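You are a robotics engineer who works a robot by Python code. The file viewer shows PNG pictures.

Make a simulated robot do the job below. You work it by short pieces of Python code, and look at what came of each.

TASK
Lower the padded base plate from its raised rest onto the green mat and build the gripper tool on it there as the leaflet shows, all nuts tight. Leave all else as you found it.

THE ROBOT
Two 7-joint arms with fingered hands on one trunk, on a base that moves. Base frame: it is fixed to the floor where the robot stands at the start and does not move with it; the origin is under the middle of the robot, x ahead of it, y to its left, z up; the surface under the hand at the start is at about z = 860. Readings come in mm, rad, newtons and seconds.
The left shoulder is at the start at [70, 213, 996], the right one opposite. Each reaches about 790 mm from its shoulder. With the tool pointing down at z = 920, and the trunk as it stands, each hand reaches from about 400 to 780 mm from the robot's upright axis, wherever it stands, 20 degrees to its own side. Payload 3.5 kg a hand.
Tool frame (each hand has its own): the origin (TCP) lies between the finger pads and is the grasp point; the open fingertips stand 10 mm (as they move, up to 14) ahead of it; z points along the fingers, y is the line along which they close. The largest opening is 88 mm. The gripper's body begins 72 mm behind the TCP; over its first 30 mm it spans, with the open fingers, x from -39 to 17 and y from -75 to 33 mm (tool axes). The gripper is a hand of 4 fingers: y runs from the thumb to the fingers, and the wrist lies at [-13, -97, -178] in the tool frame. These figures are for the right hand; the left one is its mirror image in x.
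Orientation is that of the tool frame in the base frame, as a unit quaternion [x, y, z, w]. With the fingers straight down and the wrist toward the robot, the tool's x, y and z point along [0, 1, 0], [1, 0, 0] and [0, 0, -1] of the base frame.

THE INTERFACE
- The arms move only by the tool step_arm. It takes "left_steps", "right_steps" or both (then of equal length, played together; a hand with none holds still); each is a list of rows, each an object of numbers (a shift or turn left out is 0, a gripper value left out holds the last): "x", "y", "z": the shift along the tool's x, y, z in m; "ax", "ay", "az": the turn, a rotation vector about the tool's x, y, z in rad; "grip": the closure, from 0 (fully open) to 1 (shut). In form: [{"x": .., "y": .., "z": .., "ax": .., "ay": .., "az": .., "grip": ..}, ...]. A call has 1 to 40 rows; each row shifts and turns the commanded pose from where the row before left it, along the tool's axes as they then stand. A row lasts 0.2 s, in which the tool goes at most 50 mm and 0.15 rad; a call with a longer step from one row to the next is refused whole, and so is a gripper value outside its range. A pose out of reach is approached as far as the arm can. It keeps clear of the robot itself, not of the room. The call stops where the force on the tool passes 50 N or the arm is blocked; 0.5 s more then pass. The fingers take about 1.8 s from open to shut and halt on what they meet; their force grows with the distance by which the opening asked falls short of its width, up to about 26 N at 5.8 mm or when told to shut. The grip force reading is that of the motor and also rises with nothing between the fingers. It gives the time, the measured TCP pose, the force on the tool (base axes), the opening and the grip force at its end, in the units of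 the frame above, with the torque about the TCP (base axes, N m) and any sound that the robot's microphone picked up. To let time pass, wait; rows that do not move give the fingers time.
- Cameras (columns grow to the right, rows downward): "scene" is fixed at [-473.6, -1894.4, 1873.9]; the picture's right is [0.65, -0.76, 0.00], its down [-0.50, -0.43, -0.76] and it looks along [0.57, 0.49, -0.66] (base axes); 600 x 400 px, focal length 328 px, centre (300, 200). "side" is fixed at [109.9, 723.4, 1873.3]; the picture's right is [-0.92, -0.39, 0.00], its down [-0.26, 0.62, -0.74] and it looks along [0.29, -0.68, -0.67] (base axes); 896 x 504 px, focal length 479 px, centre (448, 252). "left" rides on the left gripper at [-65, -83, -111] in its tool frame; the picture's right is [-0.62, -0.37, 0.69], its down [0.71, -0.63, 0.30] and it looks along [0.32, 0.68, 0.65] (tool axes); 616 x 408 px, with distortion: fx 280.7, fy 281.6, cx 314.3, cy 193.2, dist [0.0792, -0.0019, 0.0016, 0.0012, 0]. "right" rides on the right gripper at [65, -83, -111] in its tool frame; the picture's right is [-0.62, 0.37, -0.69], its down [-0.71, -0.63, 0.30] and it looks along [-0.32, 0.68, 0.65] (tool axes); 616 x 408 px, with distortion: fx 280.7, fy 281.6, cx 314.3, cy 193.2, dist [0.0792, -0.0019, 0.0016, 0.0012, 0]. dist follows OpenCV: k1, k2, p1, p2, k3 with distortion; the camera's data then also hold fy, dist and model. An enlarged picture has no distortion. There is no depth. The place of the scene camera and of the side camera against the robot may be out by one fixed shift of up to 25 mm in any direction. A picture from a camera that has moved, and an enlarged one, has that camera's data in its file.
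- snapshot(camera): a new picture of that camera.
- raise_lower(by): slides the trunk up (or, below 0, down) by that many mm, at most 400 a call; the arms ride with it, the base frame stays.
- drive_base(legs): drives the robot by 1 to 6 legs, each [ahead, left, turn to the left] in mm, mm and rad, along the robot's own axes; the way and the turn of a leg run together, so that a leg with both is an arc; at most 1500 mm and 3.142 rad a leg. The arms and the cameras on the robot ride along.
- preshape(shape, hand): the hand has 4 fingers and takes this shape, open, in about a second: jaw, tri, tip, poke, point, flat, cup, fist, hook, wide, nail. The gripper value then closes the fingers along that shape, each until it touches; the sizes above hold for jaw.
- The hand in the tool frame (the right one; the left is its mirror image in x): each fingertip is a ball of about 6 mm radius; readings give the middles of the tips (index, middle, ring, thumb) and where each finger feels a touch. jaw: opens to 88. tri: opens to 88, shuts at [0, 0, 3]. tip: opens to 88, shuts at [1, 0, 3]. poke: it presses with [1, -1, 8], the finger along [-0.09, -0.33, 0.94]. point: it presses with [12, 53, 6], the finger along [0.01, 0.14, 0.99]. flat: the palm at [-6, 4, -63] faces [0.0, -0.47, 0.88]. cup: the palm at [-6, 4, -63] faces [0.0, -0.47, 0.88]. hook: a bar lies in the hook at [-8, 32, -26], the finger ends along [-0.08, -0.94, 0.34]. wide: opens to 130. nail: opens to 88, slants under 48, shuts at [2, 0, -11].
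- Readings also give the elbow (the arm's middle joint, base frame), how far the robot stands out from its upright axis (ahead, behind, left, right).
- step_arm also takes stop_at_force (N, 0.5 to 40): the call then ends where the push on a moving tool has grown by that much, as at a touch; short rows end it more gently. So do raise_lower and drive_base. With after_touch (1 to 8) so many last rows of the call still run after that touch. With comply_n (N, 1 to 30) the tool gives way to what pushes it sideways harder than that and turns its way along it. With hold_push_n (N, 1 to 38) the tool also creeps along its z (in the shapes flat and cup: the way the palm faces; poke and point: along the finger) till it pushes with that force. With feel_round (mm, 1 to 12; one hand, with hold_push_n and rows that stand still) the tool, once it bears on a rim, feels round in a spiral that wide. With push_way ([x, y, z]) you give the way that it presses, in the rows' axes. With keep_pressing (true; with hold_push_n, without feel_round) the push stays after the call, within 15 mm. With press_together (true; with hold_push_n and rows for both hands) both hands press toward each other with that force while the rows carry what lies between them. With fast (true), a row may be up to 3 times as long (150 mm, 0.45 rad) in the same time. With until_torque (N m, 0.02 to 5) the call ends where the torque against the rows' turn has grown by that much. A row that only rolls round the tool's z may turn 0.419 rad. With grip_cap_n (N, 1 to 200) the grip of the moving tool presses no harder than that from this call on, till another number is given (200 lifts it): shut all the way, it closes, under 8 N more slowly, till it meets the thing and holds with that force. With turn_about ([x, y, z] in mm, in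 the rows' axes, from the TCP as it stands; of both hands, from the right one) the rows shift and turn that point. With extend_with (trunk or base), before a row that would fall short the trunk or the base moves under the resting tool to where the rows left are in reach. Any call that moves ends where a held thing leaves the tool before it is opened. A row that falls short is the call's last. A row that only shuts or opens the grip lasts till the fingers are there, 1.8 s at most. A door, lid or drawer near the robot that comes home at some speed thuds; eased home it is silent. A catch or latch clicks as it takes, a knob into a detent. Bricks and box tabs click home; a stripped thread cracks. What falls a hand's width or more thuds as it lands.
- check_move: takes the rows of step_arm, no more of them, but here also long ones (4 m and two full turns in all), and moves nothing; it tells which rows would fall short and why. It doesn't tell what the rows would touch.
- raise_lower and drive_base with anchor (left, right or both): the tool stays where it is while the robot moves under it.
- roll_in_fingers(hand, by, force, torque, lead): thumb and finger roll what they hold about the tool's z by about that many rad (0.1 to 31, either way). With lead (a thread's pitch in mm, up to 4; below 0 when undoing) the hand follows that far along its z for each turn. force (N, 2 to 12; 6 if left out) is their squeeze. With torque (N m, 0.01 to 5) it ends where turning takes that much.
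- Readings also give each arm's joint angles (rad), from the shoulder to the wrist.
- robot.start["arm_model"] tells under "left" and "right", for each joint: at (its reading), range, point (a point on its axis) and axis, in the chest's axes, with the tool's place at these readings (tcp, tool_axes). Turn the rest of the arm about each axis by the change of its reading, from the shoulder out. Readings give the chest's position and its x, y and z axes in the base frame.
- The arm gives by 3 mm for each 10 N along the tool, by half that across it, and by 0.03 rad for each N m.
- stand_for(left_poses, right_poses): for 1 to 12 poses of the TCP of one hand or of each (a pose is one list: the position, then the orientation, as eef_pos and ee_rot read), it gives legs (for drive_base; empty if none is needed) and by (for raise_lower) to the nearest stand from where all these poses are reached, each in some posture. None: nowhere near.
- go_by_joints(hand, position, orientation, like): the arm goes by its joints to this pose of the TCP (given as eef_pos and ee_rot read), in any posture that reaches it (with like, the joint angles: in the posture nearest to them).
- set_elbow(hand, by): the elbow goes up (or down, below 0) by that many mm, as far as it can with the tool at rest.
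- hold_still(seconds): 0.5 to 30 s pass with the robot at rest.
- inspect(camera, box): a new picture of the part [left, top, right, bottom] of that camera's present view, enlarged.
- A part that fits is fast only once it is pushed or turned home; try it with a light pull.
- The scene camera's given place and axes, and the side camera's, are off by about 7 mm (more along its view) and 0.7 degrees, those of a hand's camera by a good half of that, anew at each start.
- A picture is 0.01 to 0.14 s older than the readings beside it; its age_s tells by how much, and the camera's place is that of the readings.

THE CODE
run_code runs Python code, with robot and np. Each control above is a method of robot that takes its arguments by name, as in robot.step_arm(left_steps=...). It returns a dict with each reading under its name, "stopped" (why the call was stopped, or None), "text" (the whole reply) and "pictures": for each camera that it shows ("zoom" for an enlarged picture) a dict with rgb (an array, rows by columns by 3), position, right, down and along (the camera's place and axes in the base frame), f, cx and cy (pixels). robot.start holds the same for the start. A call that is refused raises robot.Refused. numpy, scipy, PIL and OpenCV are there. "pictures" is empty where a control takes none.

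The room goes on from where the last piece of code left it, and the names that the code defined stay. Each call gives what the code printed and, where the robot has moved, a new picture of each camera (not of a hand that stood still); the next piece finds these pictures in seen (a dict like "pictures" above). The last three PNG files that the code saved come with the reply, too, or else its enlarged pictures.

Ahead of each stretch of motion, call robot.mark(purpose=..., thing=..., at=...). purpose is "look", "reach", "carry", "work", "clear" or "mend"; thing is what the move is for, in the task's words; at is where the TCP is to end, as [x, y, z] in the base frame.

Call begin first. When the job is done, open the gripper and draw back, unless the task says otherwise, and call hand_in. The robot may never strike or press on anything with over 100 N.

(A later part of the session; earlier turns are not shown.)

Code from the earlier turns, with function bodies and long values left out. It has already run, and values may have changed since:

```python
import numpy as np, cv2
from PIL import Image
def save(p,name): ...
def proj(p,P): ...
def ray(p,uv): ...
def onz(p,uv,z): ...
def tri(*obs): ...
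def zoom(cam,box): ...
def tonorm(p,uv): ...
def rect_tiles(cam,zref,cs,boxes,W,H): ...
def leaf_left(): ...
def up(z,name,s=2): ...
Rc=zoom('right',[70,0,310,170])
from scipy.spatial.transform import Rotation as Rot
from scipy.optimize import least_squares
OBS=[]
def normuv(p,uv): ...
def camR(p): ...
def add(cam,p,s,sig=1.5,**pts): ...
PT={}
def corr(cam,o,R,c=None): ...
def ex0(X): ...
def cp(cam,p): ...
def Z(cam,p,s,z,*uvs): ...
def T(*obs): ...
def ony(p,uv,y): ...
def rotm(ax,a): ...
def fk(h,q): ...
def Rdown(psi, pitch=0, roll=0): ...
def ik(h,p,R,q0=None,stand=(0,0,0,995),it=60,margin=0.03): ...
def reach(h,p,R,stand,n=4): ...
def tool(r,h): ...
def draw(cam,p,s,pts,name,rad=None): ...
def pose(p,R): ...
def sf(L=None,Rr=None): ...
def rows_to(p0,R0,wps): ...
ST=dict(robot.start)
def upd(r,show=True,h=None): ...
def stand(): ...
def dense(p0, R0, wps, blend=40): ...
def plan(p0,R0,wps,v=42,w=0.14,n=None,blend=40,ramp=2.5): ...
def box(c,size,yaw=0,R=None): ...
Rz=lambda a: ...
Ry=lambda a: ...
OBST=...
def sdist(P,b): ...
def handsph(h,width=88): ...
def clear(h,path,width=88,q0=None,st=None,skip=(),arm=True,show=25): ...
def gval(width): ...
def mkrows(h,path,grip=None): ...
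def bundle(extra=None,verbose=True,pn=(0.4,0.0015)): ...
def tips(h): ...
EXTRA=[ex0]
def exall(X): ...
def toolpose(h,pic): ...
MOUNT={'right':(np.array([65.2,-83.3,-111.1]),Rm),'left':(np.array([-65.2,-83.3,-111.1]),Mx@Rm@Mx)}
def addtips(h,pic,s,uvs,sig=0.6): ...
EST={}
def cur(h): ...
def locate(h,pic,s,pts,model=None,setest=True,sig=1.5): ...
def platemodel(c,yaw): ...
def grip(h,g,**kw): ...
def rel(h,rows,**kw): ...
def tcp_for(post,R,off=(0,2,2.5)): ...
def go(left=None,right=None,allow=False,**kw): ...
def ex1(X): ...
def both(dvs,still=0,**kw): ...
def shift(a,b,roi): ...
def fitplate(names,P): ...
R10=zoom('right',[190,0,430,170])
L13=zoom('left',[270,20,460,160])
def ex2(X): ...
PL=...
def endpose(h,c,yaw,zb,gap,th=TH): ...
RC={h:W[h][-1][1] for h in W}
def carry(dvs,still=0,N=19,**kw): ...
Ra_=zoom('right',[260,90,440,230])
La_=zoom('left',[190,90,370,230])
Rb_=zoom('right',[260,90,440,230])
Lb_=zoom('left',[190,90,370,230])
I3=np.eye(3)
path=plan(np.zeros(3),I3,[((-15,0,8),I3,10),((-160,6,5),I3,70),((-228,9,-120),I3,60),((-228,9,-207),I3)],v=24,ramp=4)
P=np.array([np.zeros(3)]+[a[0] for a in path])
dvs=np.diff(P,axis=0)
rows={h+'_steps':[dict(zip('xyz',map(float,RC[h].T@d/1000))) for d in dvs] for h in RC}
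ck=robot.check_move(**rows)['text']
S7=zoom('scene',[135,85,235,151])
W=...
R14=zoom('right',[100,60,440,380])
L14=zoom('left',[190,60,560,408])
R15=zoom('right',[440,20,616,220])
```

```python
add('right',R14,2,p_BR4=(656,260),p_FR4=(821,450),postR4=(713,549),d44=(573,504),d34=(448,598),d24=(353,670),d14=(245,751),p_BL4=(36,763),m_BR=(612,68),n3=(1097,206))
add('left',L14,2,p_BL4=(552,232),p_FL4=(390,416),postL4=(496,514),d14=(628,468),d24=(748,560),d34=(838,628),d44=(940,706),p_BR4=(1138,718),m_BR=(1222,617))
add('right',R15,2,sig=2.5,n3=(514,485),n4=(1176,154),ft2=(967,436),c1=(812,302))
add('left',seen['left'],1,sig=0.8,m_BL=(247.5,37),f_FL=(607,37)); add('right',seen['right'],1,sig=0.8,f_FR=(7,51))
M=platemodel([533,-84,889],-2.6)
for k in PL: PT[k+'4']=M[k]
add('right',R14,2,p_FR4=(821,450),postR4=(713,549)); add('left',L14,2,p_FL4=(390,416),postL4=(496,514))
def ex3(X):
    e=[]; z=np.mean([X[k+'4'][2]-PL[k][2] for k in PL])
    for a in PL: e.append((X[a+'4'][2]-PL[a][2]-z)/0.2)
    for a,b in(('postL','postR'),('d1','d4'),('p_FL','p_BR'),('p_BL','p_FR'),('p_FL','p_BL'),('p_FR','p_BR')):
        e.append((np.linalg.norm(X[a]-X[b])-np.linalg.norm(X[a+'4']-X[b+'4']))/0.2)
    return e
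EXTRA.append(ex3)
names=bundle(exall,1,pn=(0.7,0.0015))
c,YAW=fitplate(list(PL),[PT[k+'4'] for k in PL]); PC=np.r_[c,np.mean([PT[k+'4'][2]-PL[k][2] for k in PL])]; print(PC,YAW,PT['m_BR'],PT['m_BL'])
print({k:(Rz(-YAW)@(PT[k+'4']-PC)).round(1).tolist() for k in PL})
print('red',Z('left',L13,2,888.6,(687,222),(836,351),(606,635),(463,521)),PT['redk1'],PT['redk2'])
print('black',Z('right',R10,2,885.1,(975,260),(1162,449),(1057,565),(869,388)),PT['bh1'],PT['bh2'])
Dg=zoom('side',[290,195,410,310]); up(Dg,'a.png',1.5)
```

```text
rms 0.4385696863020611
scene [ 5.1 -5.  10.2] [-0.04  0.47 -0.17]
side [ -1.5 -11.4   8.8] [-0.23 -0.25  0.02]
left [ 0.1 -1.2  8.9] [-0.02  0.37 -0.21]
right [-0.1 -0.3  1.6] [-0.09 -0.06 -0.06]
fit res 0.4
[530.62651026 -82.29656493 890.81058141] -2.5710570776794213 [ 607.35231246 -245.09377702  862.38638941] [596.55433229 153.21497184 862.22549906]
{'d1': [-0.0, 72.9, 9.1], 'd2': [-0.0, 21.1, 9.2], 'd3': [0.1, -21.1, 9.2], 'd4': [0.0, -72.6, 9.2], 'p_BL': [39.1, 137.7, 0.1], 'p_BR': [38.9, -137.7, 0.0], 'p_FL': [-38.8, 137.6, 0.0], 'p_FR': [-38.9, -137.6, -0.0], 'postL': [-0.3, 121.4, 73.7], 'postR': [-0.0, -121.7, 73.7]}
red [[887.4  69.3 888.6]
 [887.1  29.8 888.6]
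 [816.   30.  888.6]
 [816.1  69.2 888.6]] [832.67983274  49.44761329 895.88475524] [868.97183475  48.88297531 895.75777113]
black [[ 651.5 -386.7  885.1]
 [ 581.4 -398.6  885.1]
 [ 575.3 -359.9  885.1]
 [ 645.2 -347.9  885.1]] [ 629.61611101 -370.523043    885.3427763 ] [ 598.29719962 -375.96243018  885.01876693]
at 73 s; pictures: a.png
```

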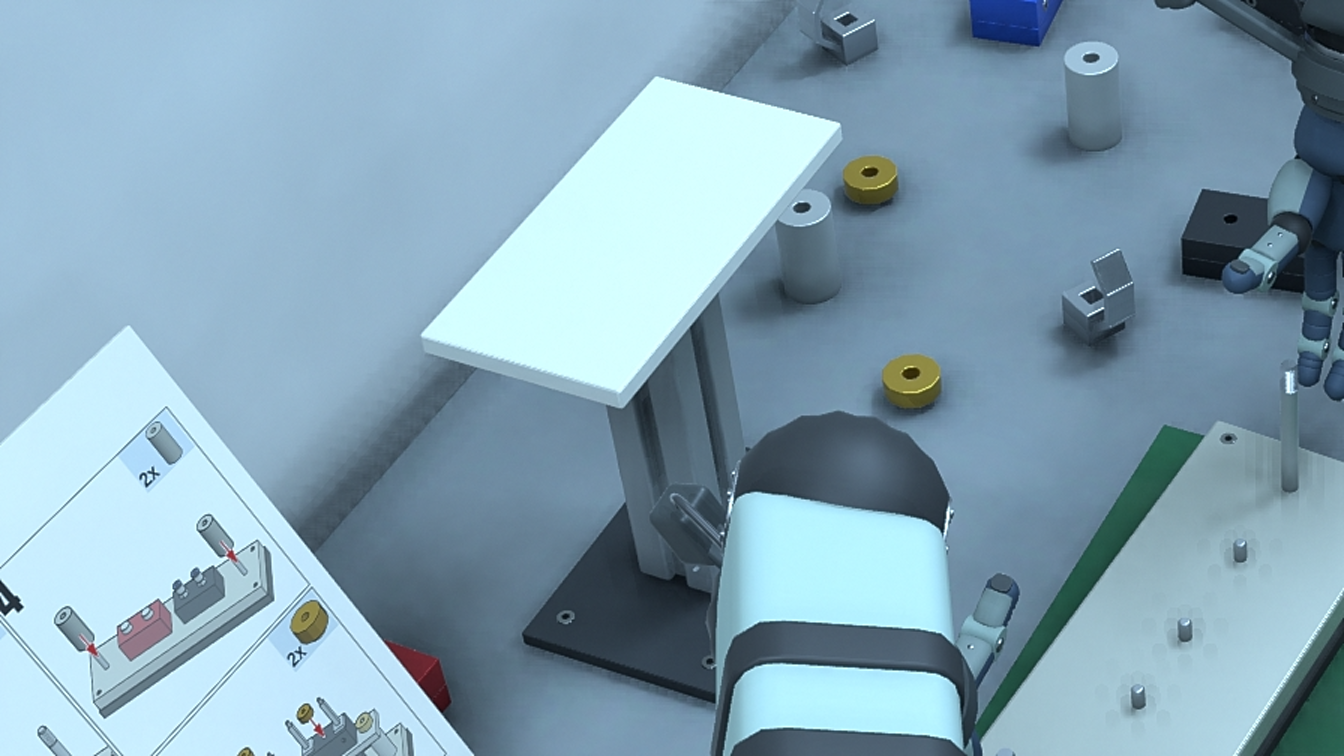

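```python
print(Z('side',Dg,1.5,1060.7,(421,333),(655,77),(840,123),(622,394)), PT['lf_R'],PT['lf_T'],Z('left',L13,2,862.5,(550,128)))
print(T(('side',Dg,1.5,(129,325)),('left',L13,2,(398,189))))
def boxpts(a,b,th,ylen,yaw=1.5):
    a=np.array(a,float);b=np.array(b,float); d=b-a; L=np.linalg.norm(d[[0,2]]); ang=np.degrees(np.arctan2(d[0],d[2]))
    R=Rz(yaw)@Ry(ang); return box((a+b)/2+R@[0,ylen/2,0],(th,ylen,L),R=R)
OBST['leaflet']=boxpts((696.5,102,862),(847,102,1125),5,432); OBST.pop('leafback')
OBST['leafflap']=box((787,318,863),(190,432,3),1.5)
OBST['leafstrut']=box((830,318,930),(90,260,130),1.5)
OBST['platform']=box((757.8,-81.7,1056.5),(100,179,9),1.5); OBST['column']=box((757.8,-81.7,960),(41,41,200),1.5); OBST['foot']=box((757.8,-81.7,866),(92,130,9),1.5)
OBST['table']=box((645,-40,836.5),(565,1200,50),1.5)
def PP(u,v,w): return PC+Rz(YAW)@np.array([u,v,w],float)
OBST['plate']=box(PP(0,0,-14),(102,299,28),YAW); OBST['pL']=box(PP(0,121.6,37),(8,8,74)); OBST['pR']=box(PP(0,-121.6,37),(8,8,74))
OBST['red']=box((851.6,49.6,875),(71.2,39.4,27.2),-0.3); OBST['redk']=box((851,49.3,892),(52,16,8),-0.3)
gR=np.array([851.6,49.6,879.0])
for pitch,roll in((0,0),(8,0),(0,-4),(0,4)):
    R=Rdown(-0.3,pitch,roll); print(pitch,roll)
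    clear('left',[(gR+[0,0,dz],R) for dz in(35,20,0)],84,q0=np.array([2.0,0.3,0.7,1.0,0.8,-0.5,-0.4]),skip=('red','redk','table'),show=40)
```

```text
[[ 800.2    7.8 1060.7]
 [ 804.5 -169.2 1060.7]
 [ 715.7 -172.1 1060.7]
 [ 709.     7.1 1060.7]] [694.88968032 102.11272544 864.84655309] [ 845.68872256  101.89622135 1125.55208282] [[887.4 102.2 862.5]]
(array([ 845.6,  101.7, 1125.6]), [np.float64(0.7), np.float64(0.7)])
0 0
left ikerr 0.2 {'wall': (17, 'finger', 0), 'platform': (-16, 'cable', 0), 'column': (22, 'cam', 0), 'leaflet': (1, 'flange', 0), 'leafflap': (30, 'tip', 2)}
8 0
left ikerr 0.2 {'wall': (20, 'finger', 0), 'platform': (-2, 'cable', 0), 'column': (23, 'cam', 2), 'leaflet': (1, 'flange', 1), 'leafflap': (32, 'tip', 2)}
0 -4
left ikerr 0.2 {'wall': (17, 'finger', 0), 'platform': (-17, 'cable', 0), 'column': (31, 'cam', 2), 'leaflet': (-7, 'flange', 0), 'leafflap': (29, 'tip', 2)}
0 4
left ikerr 0.2 {'wall': (17, 'finger', 0), 'platform': (-11, 'cable', 0), 'column': (14, 'cam', 0), 'leaflet': (10, 'flange', 0), 'leafflap': (30, 'tip', 2)}
at 73 s; pictures: none, as the robot has not moved
```

```python
OBST['platform']=box((756.5,-81.8,1056.5),(93,179,9),1.4)
def ring(c,ax,r,n=12):
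    ax=np.array(ax,float);ax/=np.linalg.norm(ax);u=np.cross(ax,[1,0,0]);u/=np.linalg.norm(u);v=np.cross(ax,u)
    return [np.array(c)+r*(np.cos(t)*u+np.sin(t)*v) for t in np.linspace(0,2*np.pi,n,endpoint=False)]
def handsph(h,width=88):
    w=width/2+6
    S=[((68,-91,-119),19,'cam'),((62,-95,-138),9,'cable'),((45,-78,-118),10,'bracket'),((28,-68,-120),10,'bracket'),((-12.5,-97.8,-177.4),39,'wrist'),((-12.5,-70,-141),32,'j7'),((-10,-22,-88),25,'palm'),((2,12,-70),17,'palm'),((-22,12,-70),17,'palm'),((0,-30,-58),16,'thenar')]
    for cc in((-12.5,-48,-112),(-12.5,-57,-124)): S+=[(tuple(p),9,'flange') for p in ring(cc,(0,.606,.796),29.5,16)]
    for x in (5,-9,-23):
        S+=[((x,w,2),6.5,'tip'),((x*1.1,w*.75+12,-14),8,'finger'),((x*1.2,w*.45+22,-33),9,'finger'),((x*1.25,w*.2+20,-52),9,'finger')]
    S+=[((0,-w,2),7,'tip'),((0,-w*.75-10,-18),9,'thumb'),((0,-w*.4-20,-38),10,'thumb')]
    m=np.array([-1,1,1]) if h=='left' else np.ones(3)
    return np.array([s[0] for s in S])*m,np.array([s[1] for s in S]),[s[2] for s in S]
C_,r_,n_=handsph('left',84)
def mind(p,R,obs=('platform','column','leaflet','wall','foot'),C=None):
    P=p+C_@R.T; return {o:(sdist(P,OBST[o])-r_).min() for o in obs}
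res=[]
for pitch in(0,4,8):
  for roll in(-4,-2,0,2,4):
    for ps in(-6,-3,0,3,6):
      for dy in(-6,-3,0,3):
        d=mind(gR+[0,dy,0],Rdown(ps,pitch,roll)); res.append((round(min(d.values()),1),pitch,roll,ps,dy,{k:round(v) for k,v in d.items()}))
res.sort(key=lambda a:-a[0])
for a in res[:6]: print(a)
for a in [a for a in res if a[2]==0 and a[3]==0][:6]: print(a)
```

```text
(np.float64(10.7), 0, 2, -6, -6, {'platform': 13, 'column': 24, 'leaflet': 11, 'wall': 17, 'foot': 58})
(np.float64(10.2), 0, 4, -6, -3, {'platform': 10, 'column': 23, 'leaflet': 11, 'wall': 17, 'foot': 61})
(np.float64(10.1), 0, -2, 3, -6, {'platform': 10, 'column': 17, 'leaflet': 10, 'wall': 20, 'foot': 50})
(np.float64(10.0), 0, 2, -3, -3, {'platform': 11, 'column': 22, 'leaflet': 10, 'wall': 18, 'foot': 58})
(np.float64(9.4), 0, 0, -3, -6, {'platform': 15, 'column': 23, 'leaflet': 9, 'wall': 18, 'foot': 55})
(np.float64(9.4), 0, 0, 0, -6, {'platform': 9, 'column': 18, 'leaflet': 12, 'wall': 20, 'foot': 52})
(np.float64(9.4), 0, 0, 0, -6, {'platform': 9, 'column': 18, 'leaflet': 12, 'wall': 20, 'foot': 52})
(np.float64(9.2), 4, 0, 0, -6, {'platform': 10, 'column': 18, 'leaflet': 9, 'wall': 21, 'foot': 52})
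(np.float64(8.8), 0, 0, 0, -3, {'platform': 12, 'column': 21, 'leaflet': 9, 'wall': 19, 'foot': 55})
(np.float64(7.7), 8, 0, 0, -6, {'platform': 11, 'column': 18, 'leaflet': 8, 'wall': 21, 'foot': 52})
(np.float64(6.5), 4, 0, 0, -3, {'platform': 13, 'column': 21, 'leaflet': 6, 'wall': 21, 'foot': 55})
(np.float64(6.2), 0, 0, 0, 0, {'platform': 15, 'column': 24, 'leaflet': 6, 'wall': 19, 'foot': 58})
at 73 s; pictures: none, as the robot has not moved
```

```python
robot.mark(purpose='reach',thing='red block',at=[851.6,46.6,879])
upd(robot.preshape(shape='tri',hand='left'),False); upd(robot.preshape(shape='tri',hand='right'),False)
OBST['black']=box((613.4,-373.3,873.3),(71.2,39.4,23.7),9.7)
OBST['h1']=box((662,-290,888),(44,44,54),0); OBST['n1']=box((726.4,-218.9,868),(30,30,14)); OBST['s1']=box((809.9,-269,886),(28,28,50)); OBST['s2']=box((734.9,-431.8,886),(28,28,50))
EST.clear()
pl,Rl_=cur('left'); pr,Rr_=cur('right')
WL=[(pl+[15,10,50],Rdown(70,-40)),(np.array([640,50,1000.]),Rdown(15,0)),(np.array([730,46,925.]),Rdown(-0.3,10))]
gB=np.array([613.4,-373.3,877.5]); RB=Rdown(9.7-90)
WR=[(pr+[10,-40,45],Rdown(-88,-40)),(gB+[0,10,95],RB),(gB+[0,0,45],RB)]
pa=go(left=WL,right=WR,dry=True,v=40)
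q=clear('left',pa['left'],88); clear('right',pa['right'],70); print(q.round(2))
gR=np.array([851.6,46.6,879.0])
WL2=[(np.array([800,46,903.]),Rdown(-0.3,16)),(np.array([850,46.6,899.]),Rdown(-0.3,16),6),(gR,Rdown(-0.3,0))]
clear('left',plan(*WL[-1],WL2,v=10),86,q0=q)
```

```text
16 rows; ['every row is in reach']
left ikerr 0.2 {'leaflet': (18, 'finger', 14), 'pL': (23, 'tip', 0)}
right ikerr 0.3 {'pR': (22, 'tip', 0)}
[ 1.98  0.55  0.99  1.89  0.88  0.56 -0.34]
left ikerr 0.3 {'table': (8, 'tip', 16), 'wall': (19, 'finger', 16), 'platform': (13, 'wrist', 16), 'column': (21, 'cam', 15), 'leaflet': (4, 'flange', 13), 'red': (5, 'thumb', 16), 'redk': (10, 'tip', 11)}
at 76 s; pictures: scene, right, left, side
```

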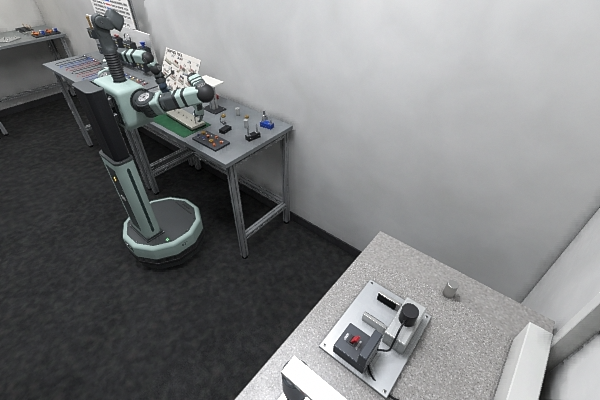

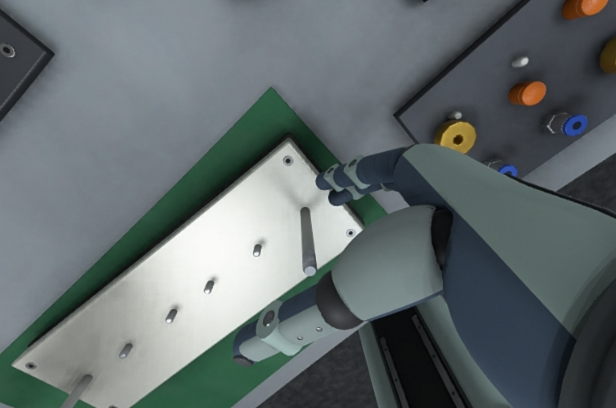

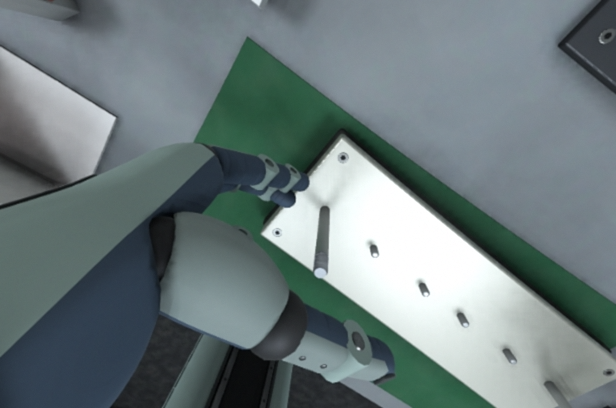

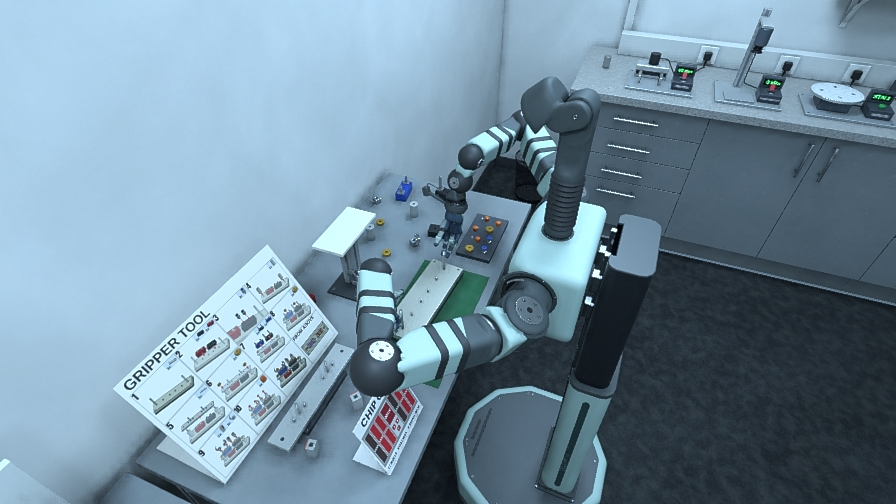

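```python
WL[-1]=(np.array([730,43,925.]),Rdown(-0.3,10))
r=go(left=WL,right=WR,v=40,gl=0.0,gr=gval(56))
print(ST['left_joint angles'],ST['left_elbow'])
L16=zoom('left',[200,40,500,260]); up(L16,'a.png')
R16=zoom('right',[130,130,400,350]); up(R16,'b.png')
```

```text
t=82.2 stopped=None
  left p=[730.3  44.8 925.1] psi=-0.3 zdir=[ 0.178 -0.001 -0.984] F=[-0.2, -0.5, 0.2] M=[-0.02, 0.0, 0.02] w=79.9 gf=0.0
  right p=[ 612.8 -374.2  921.4] psi=-80.2 zdir=[ 0.001 -0.006 -1.   ] F=[0.5, 0.6, 0.4] M=[-0.02, -0.03, 0.0] w=56.3 gf=0.1
  > left joints allow a turn about the tool's z of: [4.014, -1.745]
  > right joints allow a turn about the tool's z of: [2.618, -4.887]
[2.142, 0.428, 0.742, 1.909, 0.709, 0.497, -0.223] [470.2, 216.0, 1279.9]
at 84 s; pictures: scene, right, left, side, a.png, b.png
```

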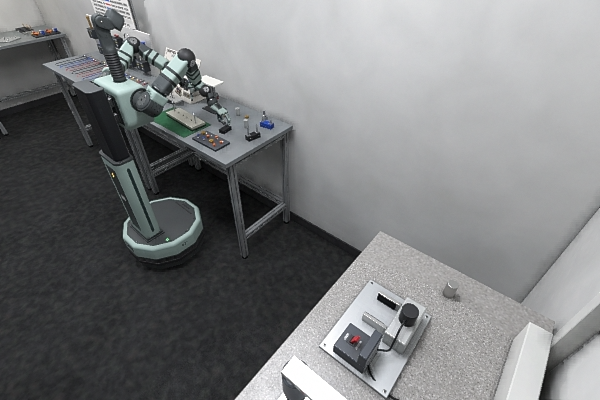

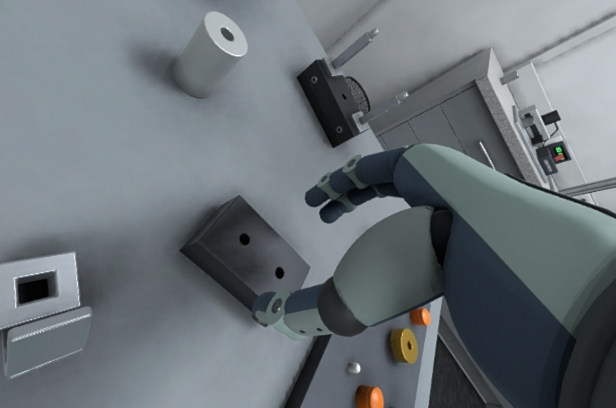

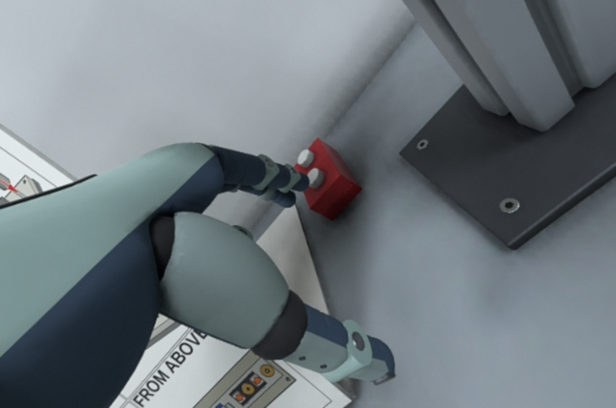

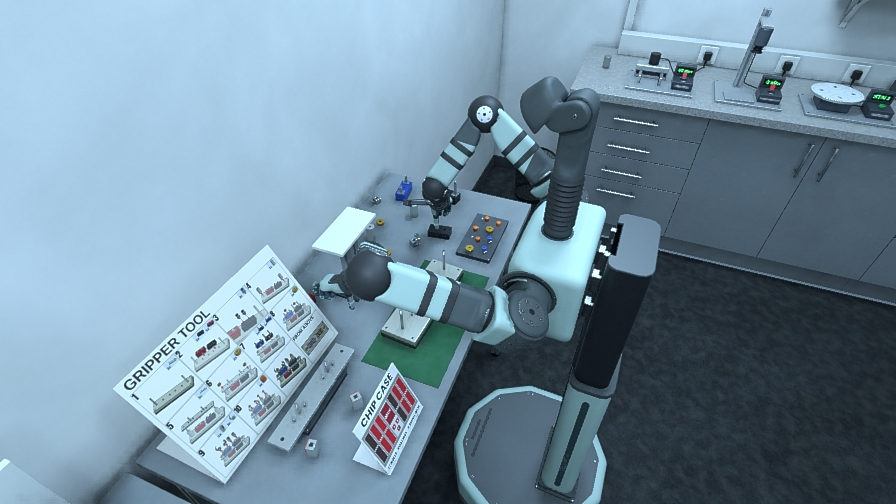

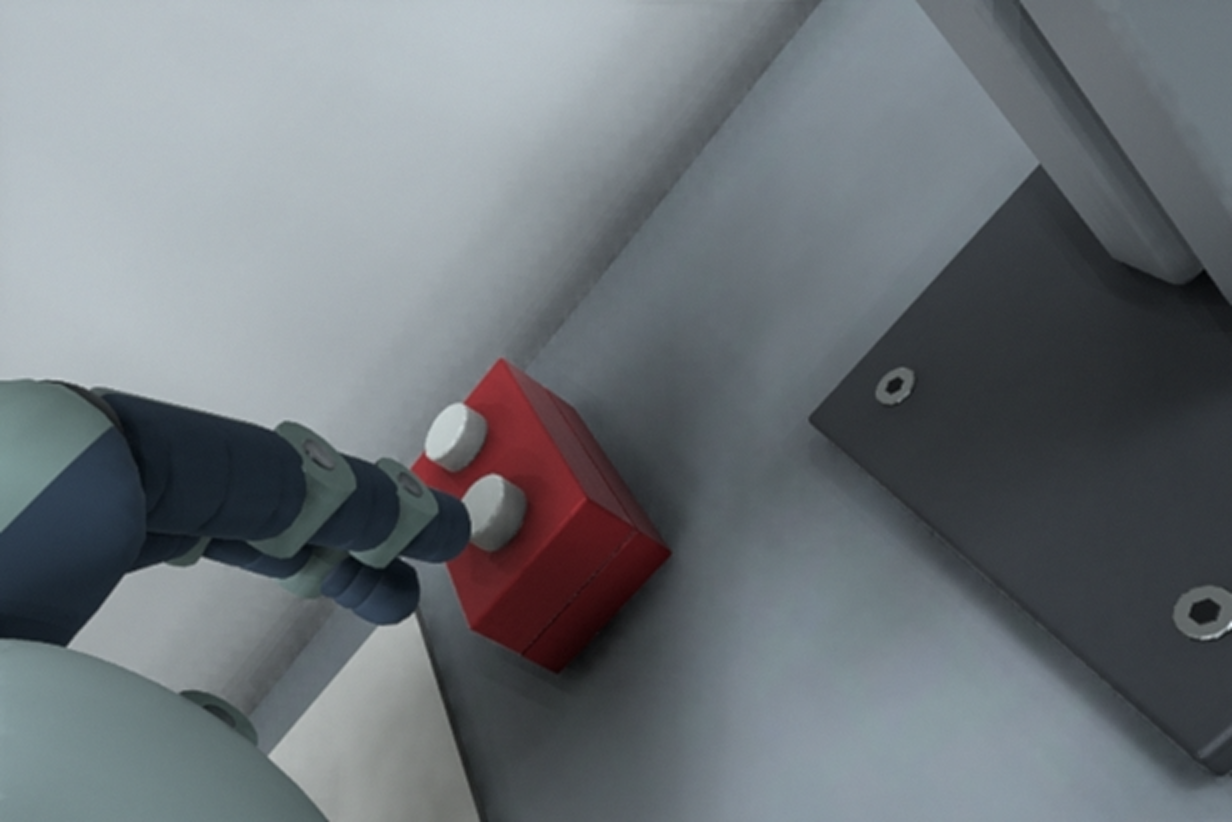

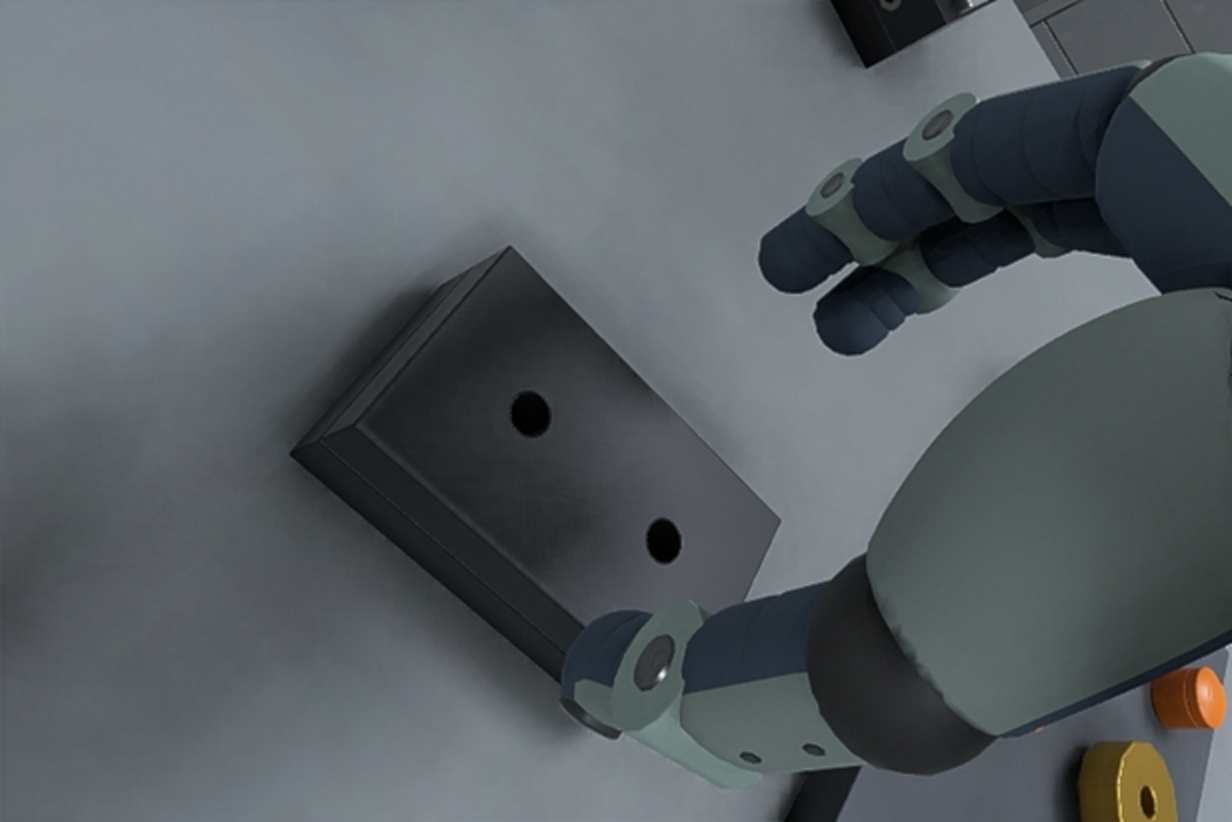

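```python
print(ST['left_fingertips'],ST['right_fingertips'])
add('left',L16,2,sig=2,f_BL=(895,385),f_FL=(1206,611),redk2=(450,437),redc1=(501,358),redc2=(586,497),redc3=(471,628),redb2=(672,552),redb3=(558,673))
add('left',L13,2,sig=2.5,redc1=(836,351),redc2=(606,635),redc3=(463,521))
add('right',Rc,2,redc3=(201,160),redc2=(284,252),redb3=(185,206),redb2=(270,292))
add('right',R16,2,sig=2,bh1=(531,413),bh2=(664,540),bc1=(511,246),bc2=(781,521),bc4=(355,427))
add('right',R10,2,bc1=(975,260),bc2=(1162,449),bc4=(869,388))
addtips('right',R16,2,{0:(793,260),1:(849,321)}); addtips('left',L16,2,{0:(436,528),1:(386,591)})
names=bundle(exall,1,pn=(0.7,0.0015))
for n in('redc1','redc2','redc3','redb2','redb3','redk1','redk2','bh1','bh2','bc1','bc2','bc4'): print(n,PT[n].round(1))
locate('left',L16,2,dict(f_BL=(895,385),f_FL=(1206,611),redc1=(501,358),redc2=(586,497),redc3=(471,628),redb2=(672,552),redb3=(558,673)))
locate('right',R16,2,dict(bh1=(531,413),bh2=(664,540),bc1=(511,246),bc2=(781,521),bc4=(355,427)))
rc=(PT['redc1']+PT['redc3'])/2; print(rc)
gR=np.array([rc[0],rc[1]-3,879.0])
WL2=[(np.array([795,42.5,903.]),Rdown(-0.3,16)),(np.array([rc[0]-1,43,899.]),Rdown(-0.3,16),6),(gR,Rdown(-0.3,0))]
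pa=go(left=WL2,v=14,dry=True); clear('left',pa['left'],86)
```

```text
[[-7.0, 50.3, 1.9], [7.1, 49.6, 2.8], [21.1, -6.3, -46.0], [0.4, -50.2, 1.4]] [[7.7, 34.1, 2.6], [-7.8, 34.2, 2.6], [-20.7, -6.0, -45.5], [-0.5, -35.0, 3.0]]
rms 0.4425037406507031
scene [ 7.1 -5.6  7. ] [-0.1   0.45 -0.18]
side [ -2.3 -11.1   7.9] [-0.21 -0.2  -0.06]
left [-0.  -1.3  9.3] [-0.05  0.41 -0.24]
right [ 0.1 -0.7  1.5] [-0.13 -0.02 -0.1 ]
redc1 [886.5  29.  887.6]
redc2 [814.9  29.3 888.2]
redc3 [815.4  68.3 888.1]
redb2 [817.3  30.  859.3]
redb3 [817.4  69.5 859. ]
redk1 [832.7  49.2 894.7]
redk2 [868.9  49.2 893.9]
bh1 [ 629.4 -371.5  885. ]
bh2 [ 598.  -376.9  884.8]
bc1 [ 652.  -387.3  885.2]
bc2 [ 581.8 -399.2  884.9]
bc4 [ 645.3 -348.5  884.9]
left shift [0.9 0.  0.7] [ 0.01 -0.01 -0.  ] res 0.6 tool [730.6  44.7 924.3] reading [730.3, 44.8, 925.1]
right shift [ 0.7 -0.2  0.4] [-0.01 -0.01 -0.01] res 0.3 tool [ 613.3 -373.6  922. ] reading [612.8, -374.2, 921.4]
[850.99001584  48.67164871 887.83284786]
13 rows; ['every row is in reach']
left ikerr 0.3 {'table': (8, 'tip', 12), 'wall': (19, 'finger', 12), 'platform': (11, 'wrist', 9), 'column': (19, 'cam', 9), 'leaflet': (6, 'flange', 10), 'red': (5, 'finger', 12), 'redk': (10, 'tip', 7)}
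at 87 s; pictures: scene, side
```

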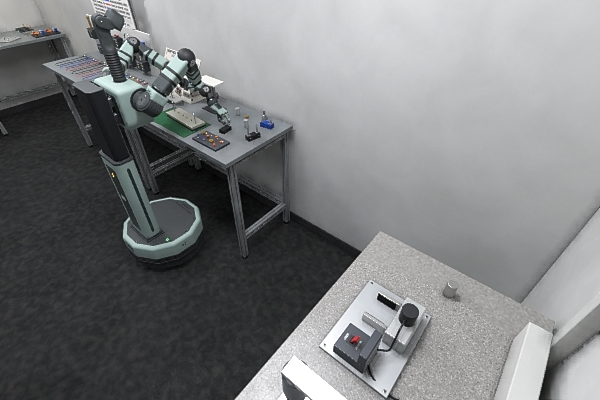

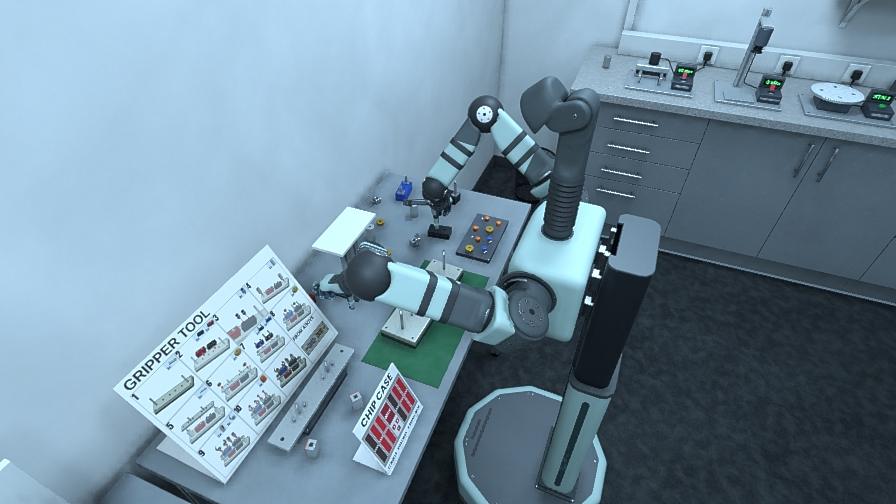

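```python
OBS[:]=[o for o in OBS if not o['n'].startswith('redb')]
r=go(left=WL2,v=14,stop_at_force=4)
print(ST['left_joint angles'],ST['left_elbow'])
L17=zoom('left',[220,120,460,408]); up(L17,'a.png')
Dh=zoom('side',[270,210,400,320]); up(Dh,'b.png',1.5)
```

```text
t=95.2 stopped=None
  left p=[850.2  45.3 878.4] psi=-0.1 zdir=[-0.004  0.004 -1.   ] F=[0.2, 0.1, 0.1] M=[0.0, -0.02, 0.01] w=79.9 gf=0.1
  > left joints allow a turn about the tool's z of: [1.047, -0.698]
[1.833, 0.164, 0.71, 1.028, 0.59, -0.068, -0.501] [518.2, 143.1, 1201.0]
at 97 s; pictures: scene, left, side, a.png, b.png
```

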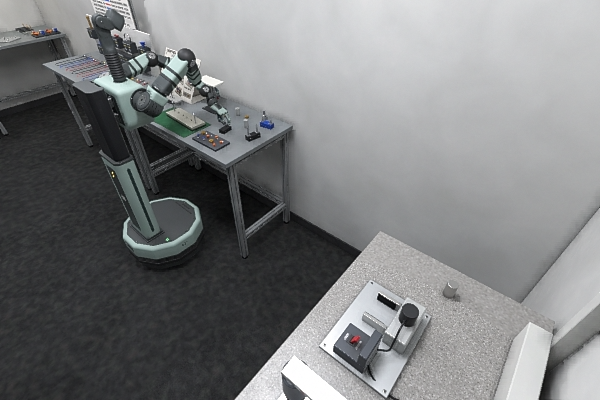

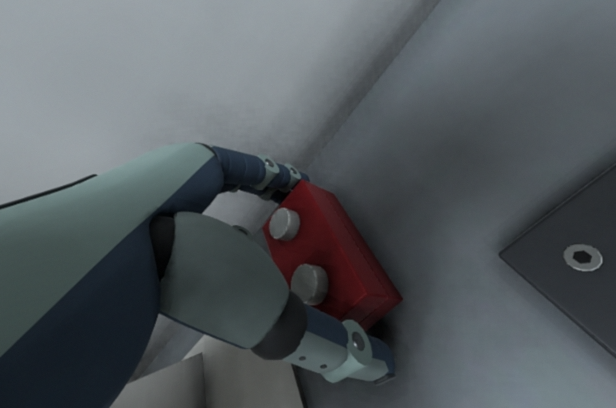

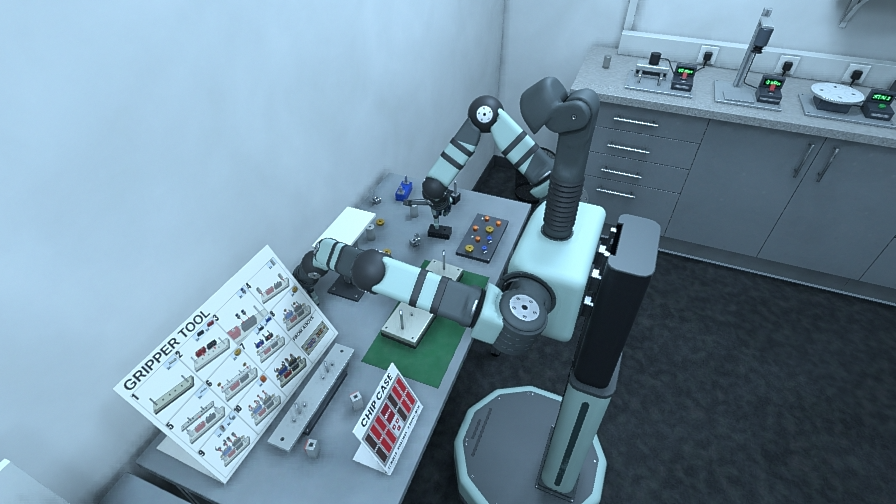

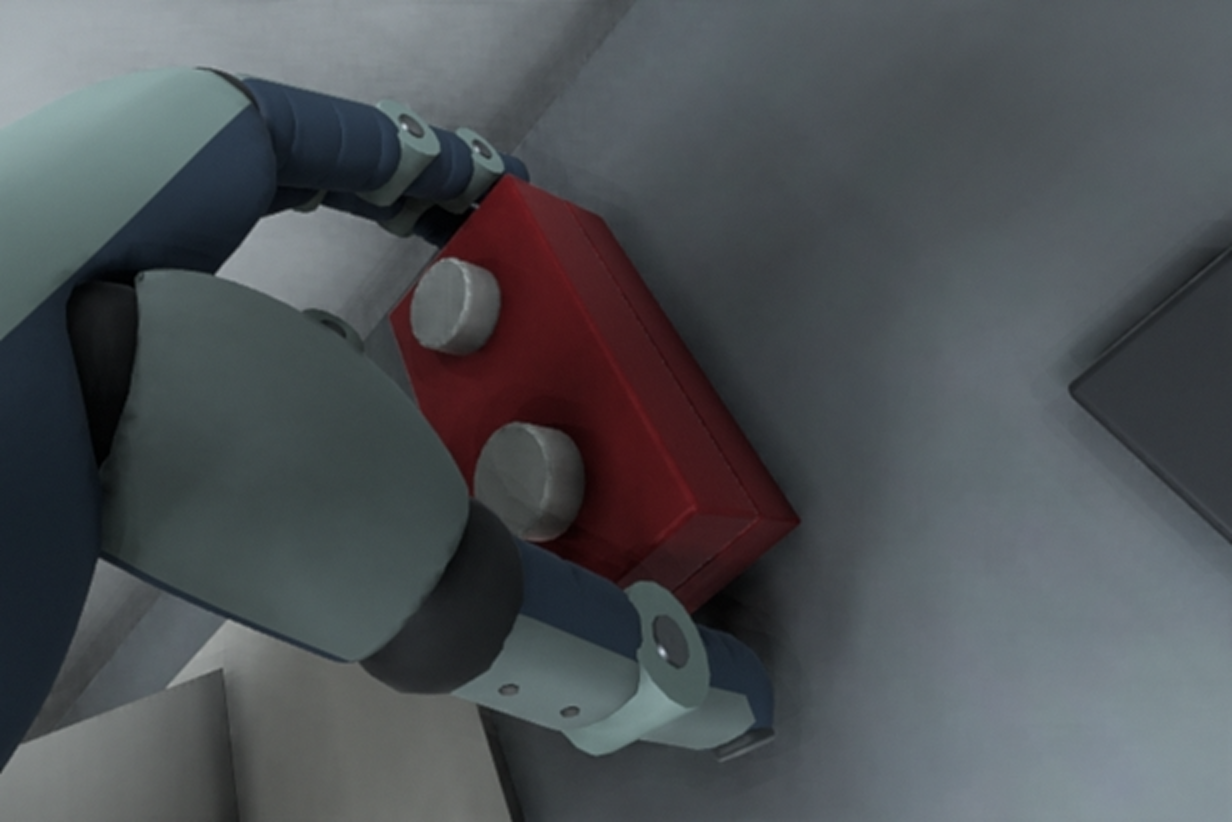

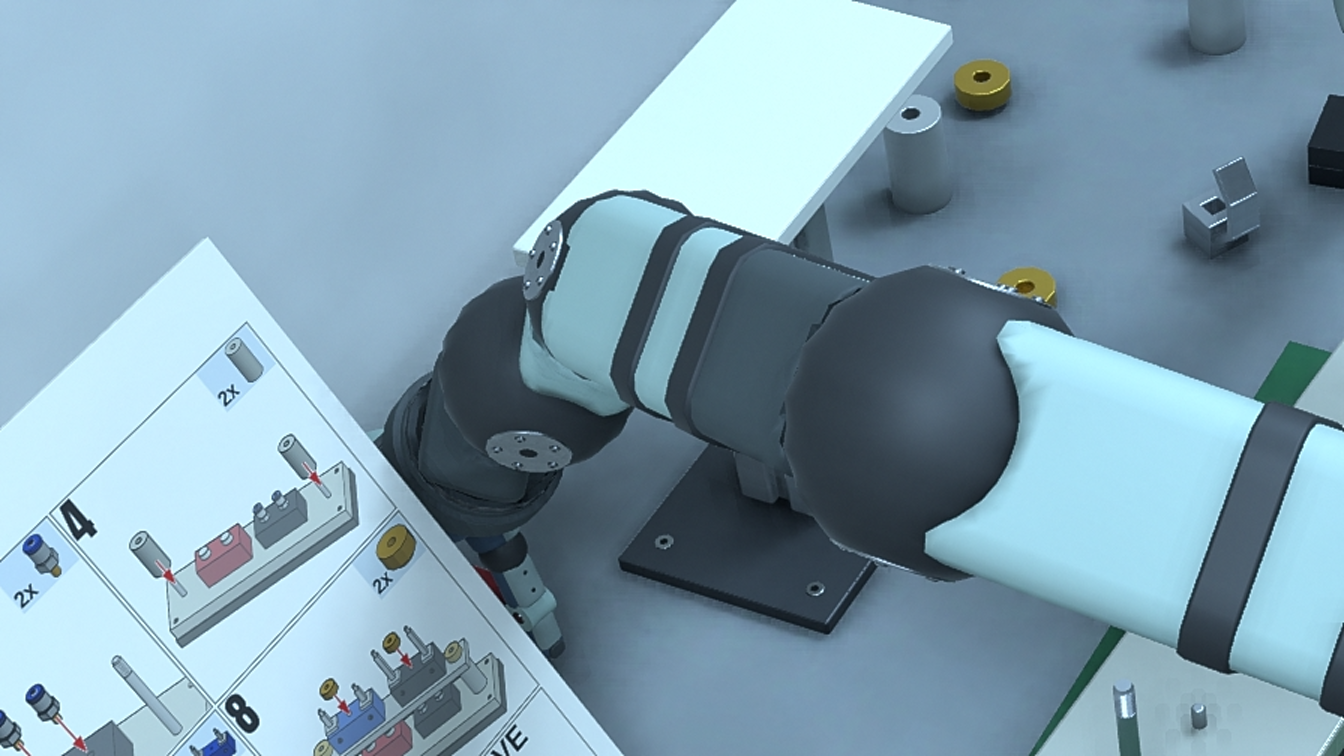

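```python
r=grip('left',1,grip_cap_n=15)
robot.mark(purpose='carry',thing='red block',at=[532.7,-35.6,908])
r=go(left=[(gR+[-6,-2,9],Rdown(-0.3,0))],v=5)
print(ST['left_fingertips'])
L18=zoom('left',[240,160,440,350]); up(L18,'a.png')
```

```text
t=100.3 stopped=None
  left p=[850.4  45.2 878.6] psi=-0.1 zdir=[-0.003  0.003 -1.   ] F=[0.7, 0.6, -0.5] M=[0.01, 0.05, 0.01] w=65.1 gf=15.0
  > left_mean force: [0.24, 0.38, -0.02]
  > left_touch: [[-7.2, 37.2, 3.0], [7.5, 38.7, 2.6], -, [-0.3, -33.8, 1.7]]
  > right_mean force: [0.26, -0.2, -0.03]
  > left joints allow a turn about the tool's z of: [1.047, -0.698]
  tips [[-6.8, 41.2, 2.6], [7.2, 41.6, 3.0], [21.2, -5.5, -47.9], [0.4, -38.0, 1.7]]
t=101.6 stopped=None
  left p=[844.6  43.1 886.1] psi=-0.1 zdir=[-0.003  0.003 -1.   ] F=[-0.3, 0.2, -0.2] M=[-0.04, 0.01, 0.0] w=64.1 gf=14.9
  > left_touch: [[-7.1, 38.2, 2.9], [7.1, 38.0, 2.7], -, [0.3, -34.5, 1.8]]
  > left joints allow a turn about the tool's z of: [1.047, -0.698]
[[-6.8, 41.2, 2.6], [7.2, 41.6, 3.0], [20.2, -4.0, -55.6], [0.4, -38.0, 1.7]]
at 102 s; pictures: scene, left, side, a.png
```

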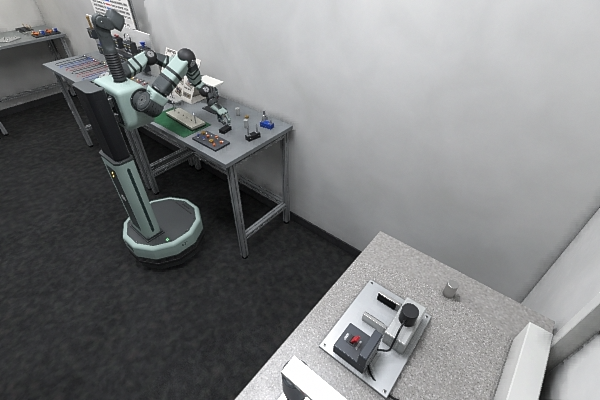

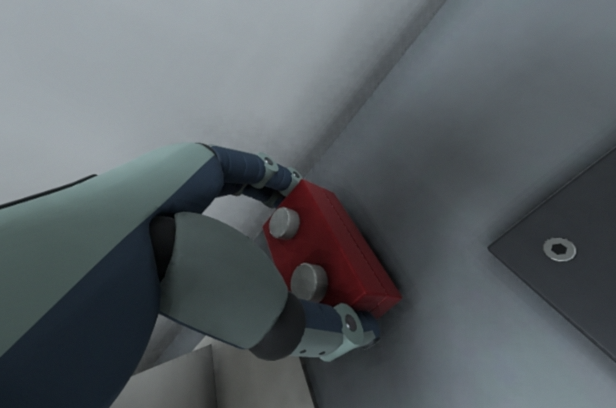

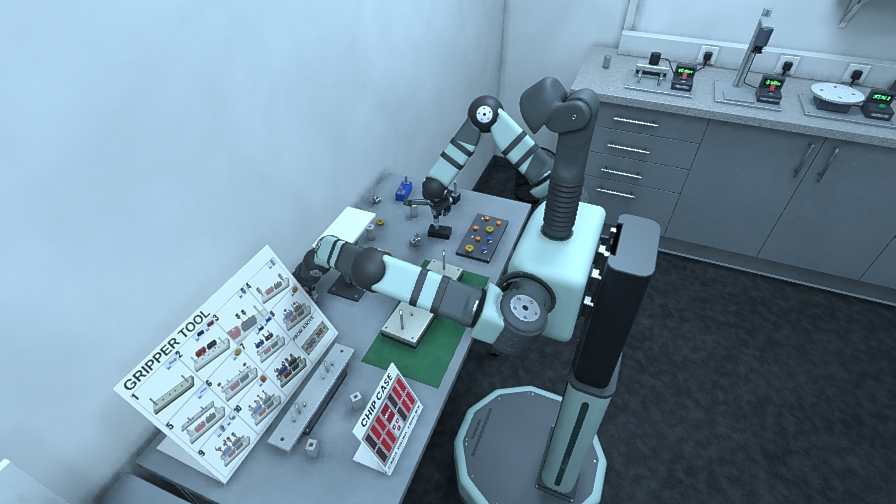

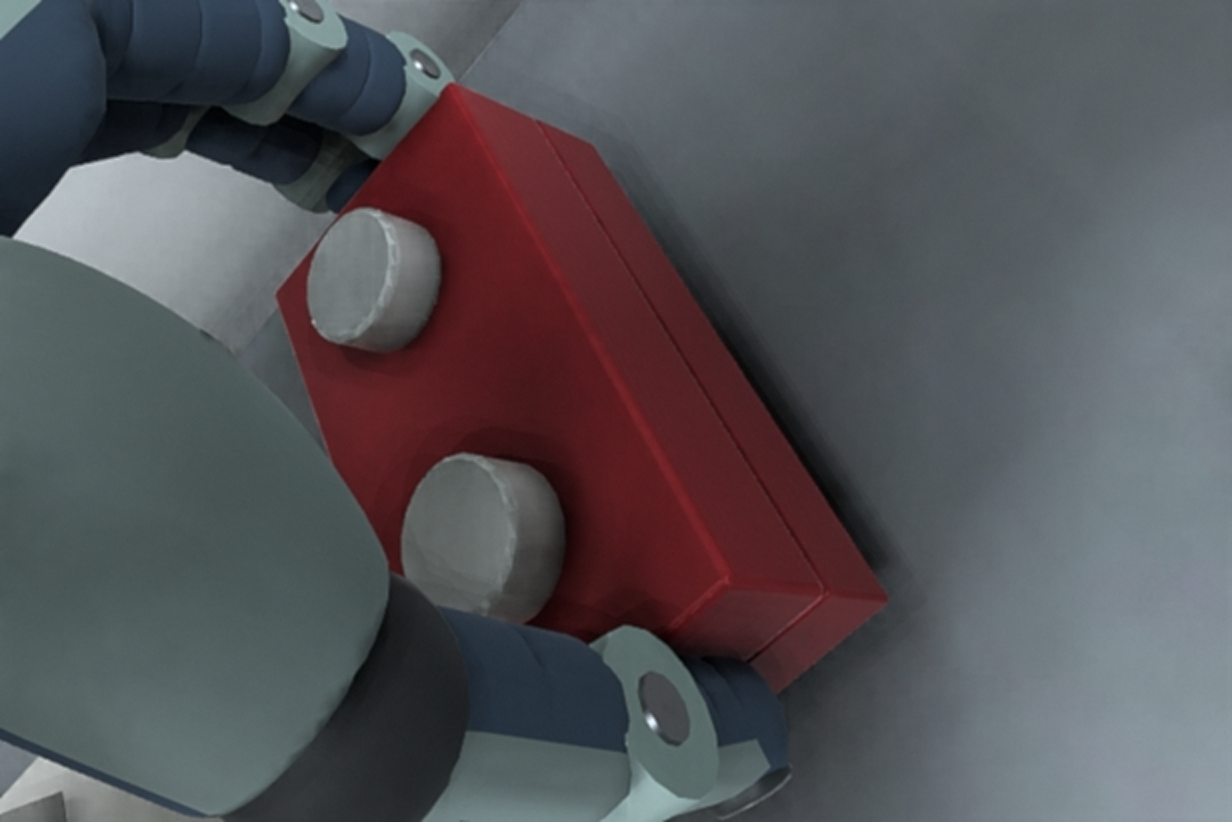

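```python
def camtool(h):
    o,R=MOUNT[h]; return corr(h,o,R)
def tproj(h,pic,s,P):
    o,R=camtool(h); q=(np.atleast_2d(P)-o)@R
    return ((q[:,:2]/q[:,2:])*pic['f']+[pic['cx'],pic['cy']])*s
def inhand(h,pic,s,obs,t0,R0,st=2.0,sr=0.03,sig=2.0):
    X=np.array([a for a,b in obs],float); U=np.array([b for a,b in obs],float)
    def res(x):
        R=Rot.from_rotvec(x[3:]).as_matrix()@R0
        return np.r_[((tproj(h,pic,s,X@R.T+t0+x[:3])-U)/sig).ravel(),x[:3]/st,x[3:]/sr]
    so=least_squares(res,np.zeros(6),x_scale=[1,1,1,.01,.01,.01]); x=so.x
    print('inhand t',(t0+x[:3]).round(1),'rot',np.degrees(x[3:]).round(1),'res px',(so.fun[:-6]*sig).round(0))
    return t0+x[:3],Rot.from_rotvec(x[3:]).as_matrix()@R0
def toolfor(H,pw,Rw):
    t,R=H; Rt=Rw@R.T; return np.array(pw,float)-Rt@t,Rt
R0=Rdown(0).T@np.eye(3)
Lr,Wr,Hr=35.6,19.65,26.6
HR=inhand('left',L18,2,[((Lr,-Wr,Hr),(452,84)),((Lr,Wr,Hr),(276,297)),((-Lr,-Wr,Hr),(728,583)),((Lr,-Wr,0),(592,145)),((-Lr,-Wr,0),(888,600)),((18.1,0,33.4),(351,278)),((-18.1,0,33.4),(459,537))],np.array([3,1.5,17.5]),R0)
tR,RtR=toolfor(HR,PP(0,46.85,9.2+6),Rz(YAW-90)); print(tR,RtR.round(3))
WL=[(np.array([720,43,895.]),Rdown(0),40),(np.array([650,35,975.]),Rdown(-25)),(tR+[5,-5,65],RtR),(tR,RtR)]
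pa=go(left=WL,v=30,dry=True); OBST.pop('red');OBST.pop('redk'); clear('left',pa['left'],72)
def heldclear(path,H,size,skip=(),show=20):
    t,R=H; hs=np.array(size)/2; G=np.array([[a,b,cc] for a in np.linspace(-hs[0],hs[0],max(3,int(hs[0]/5))) for b in np.linspace(-hs[1],hs[1],max(3,int(hs[1]/5))) for cc in (0,size[2]/2,size[2])])@R.T+t
    best={}
    for k,pp in enumerate(path):
        for on,b in OBST.items():
            if on in skip: continue
            d=sdist(pp[0]+G@pp[1].T,b).min()
            if d<best.get(on,(1e9,))[0]: best[on]=(round(d),k)
    print('held',{k:v for k,v in best.items() if v[0]<show})
heldclear(pa['left'],HR,(71,39,33))
```

```text
inhand t [ 4.3  0.2 15.5] rot [ 0.9 -1.3 -0.1] res px [-3. -2. -0. -0. -1. -2. -1.  1. -1.  1.  4. -2.  1.  3.]
[528.13598436 -34.81540922 921.43243543] [[ 0.999 -0.047  0.022]
 [-0.047 -0.999 -0.016]
 [ 0.023  0.015 -1.   ]]
20 rows; ['every row is in reach']
left ikerr 0.2 {'table': (18, 'tip', 0), 'platform': (11, 'wrist', 0), 'column': (19, 'cam', 0), 'leaflet': (8, 'flange', 0), 'plate': (21, 'tip', 19), 'pL': (18, 'tip', 14)}
held {'table': (11, 0), 'plate': (15, 19)}
at 102 s; pictures: scene, side
```

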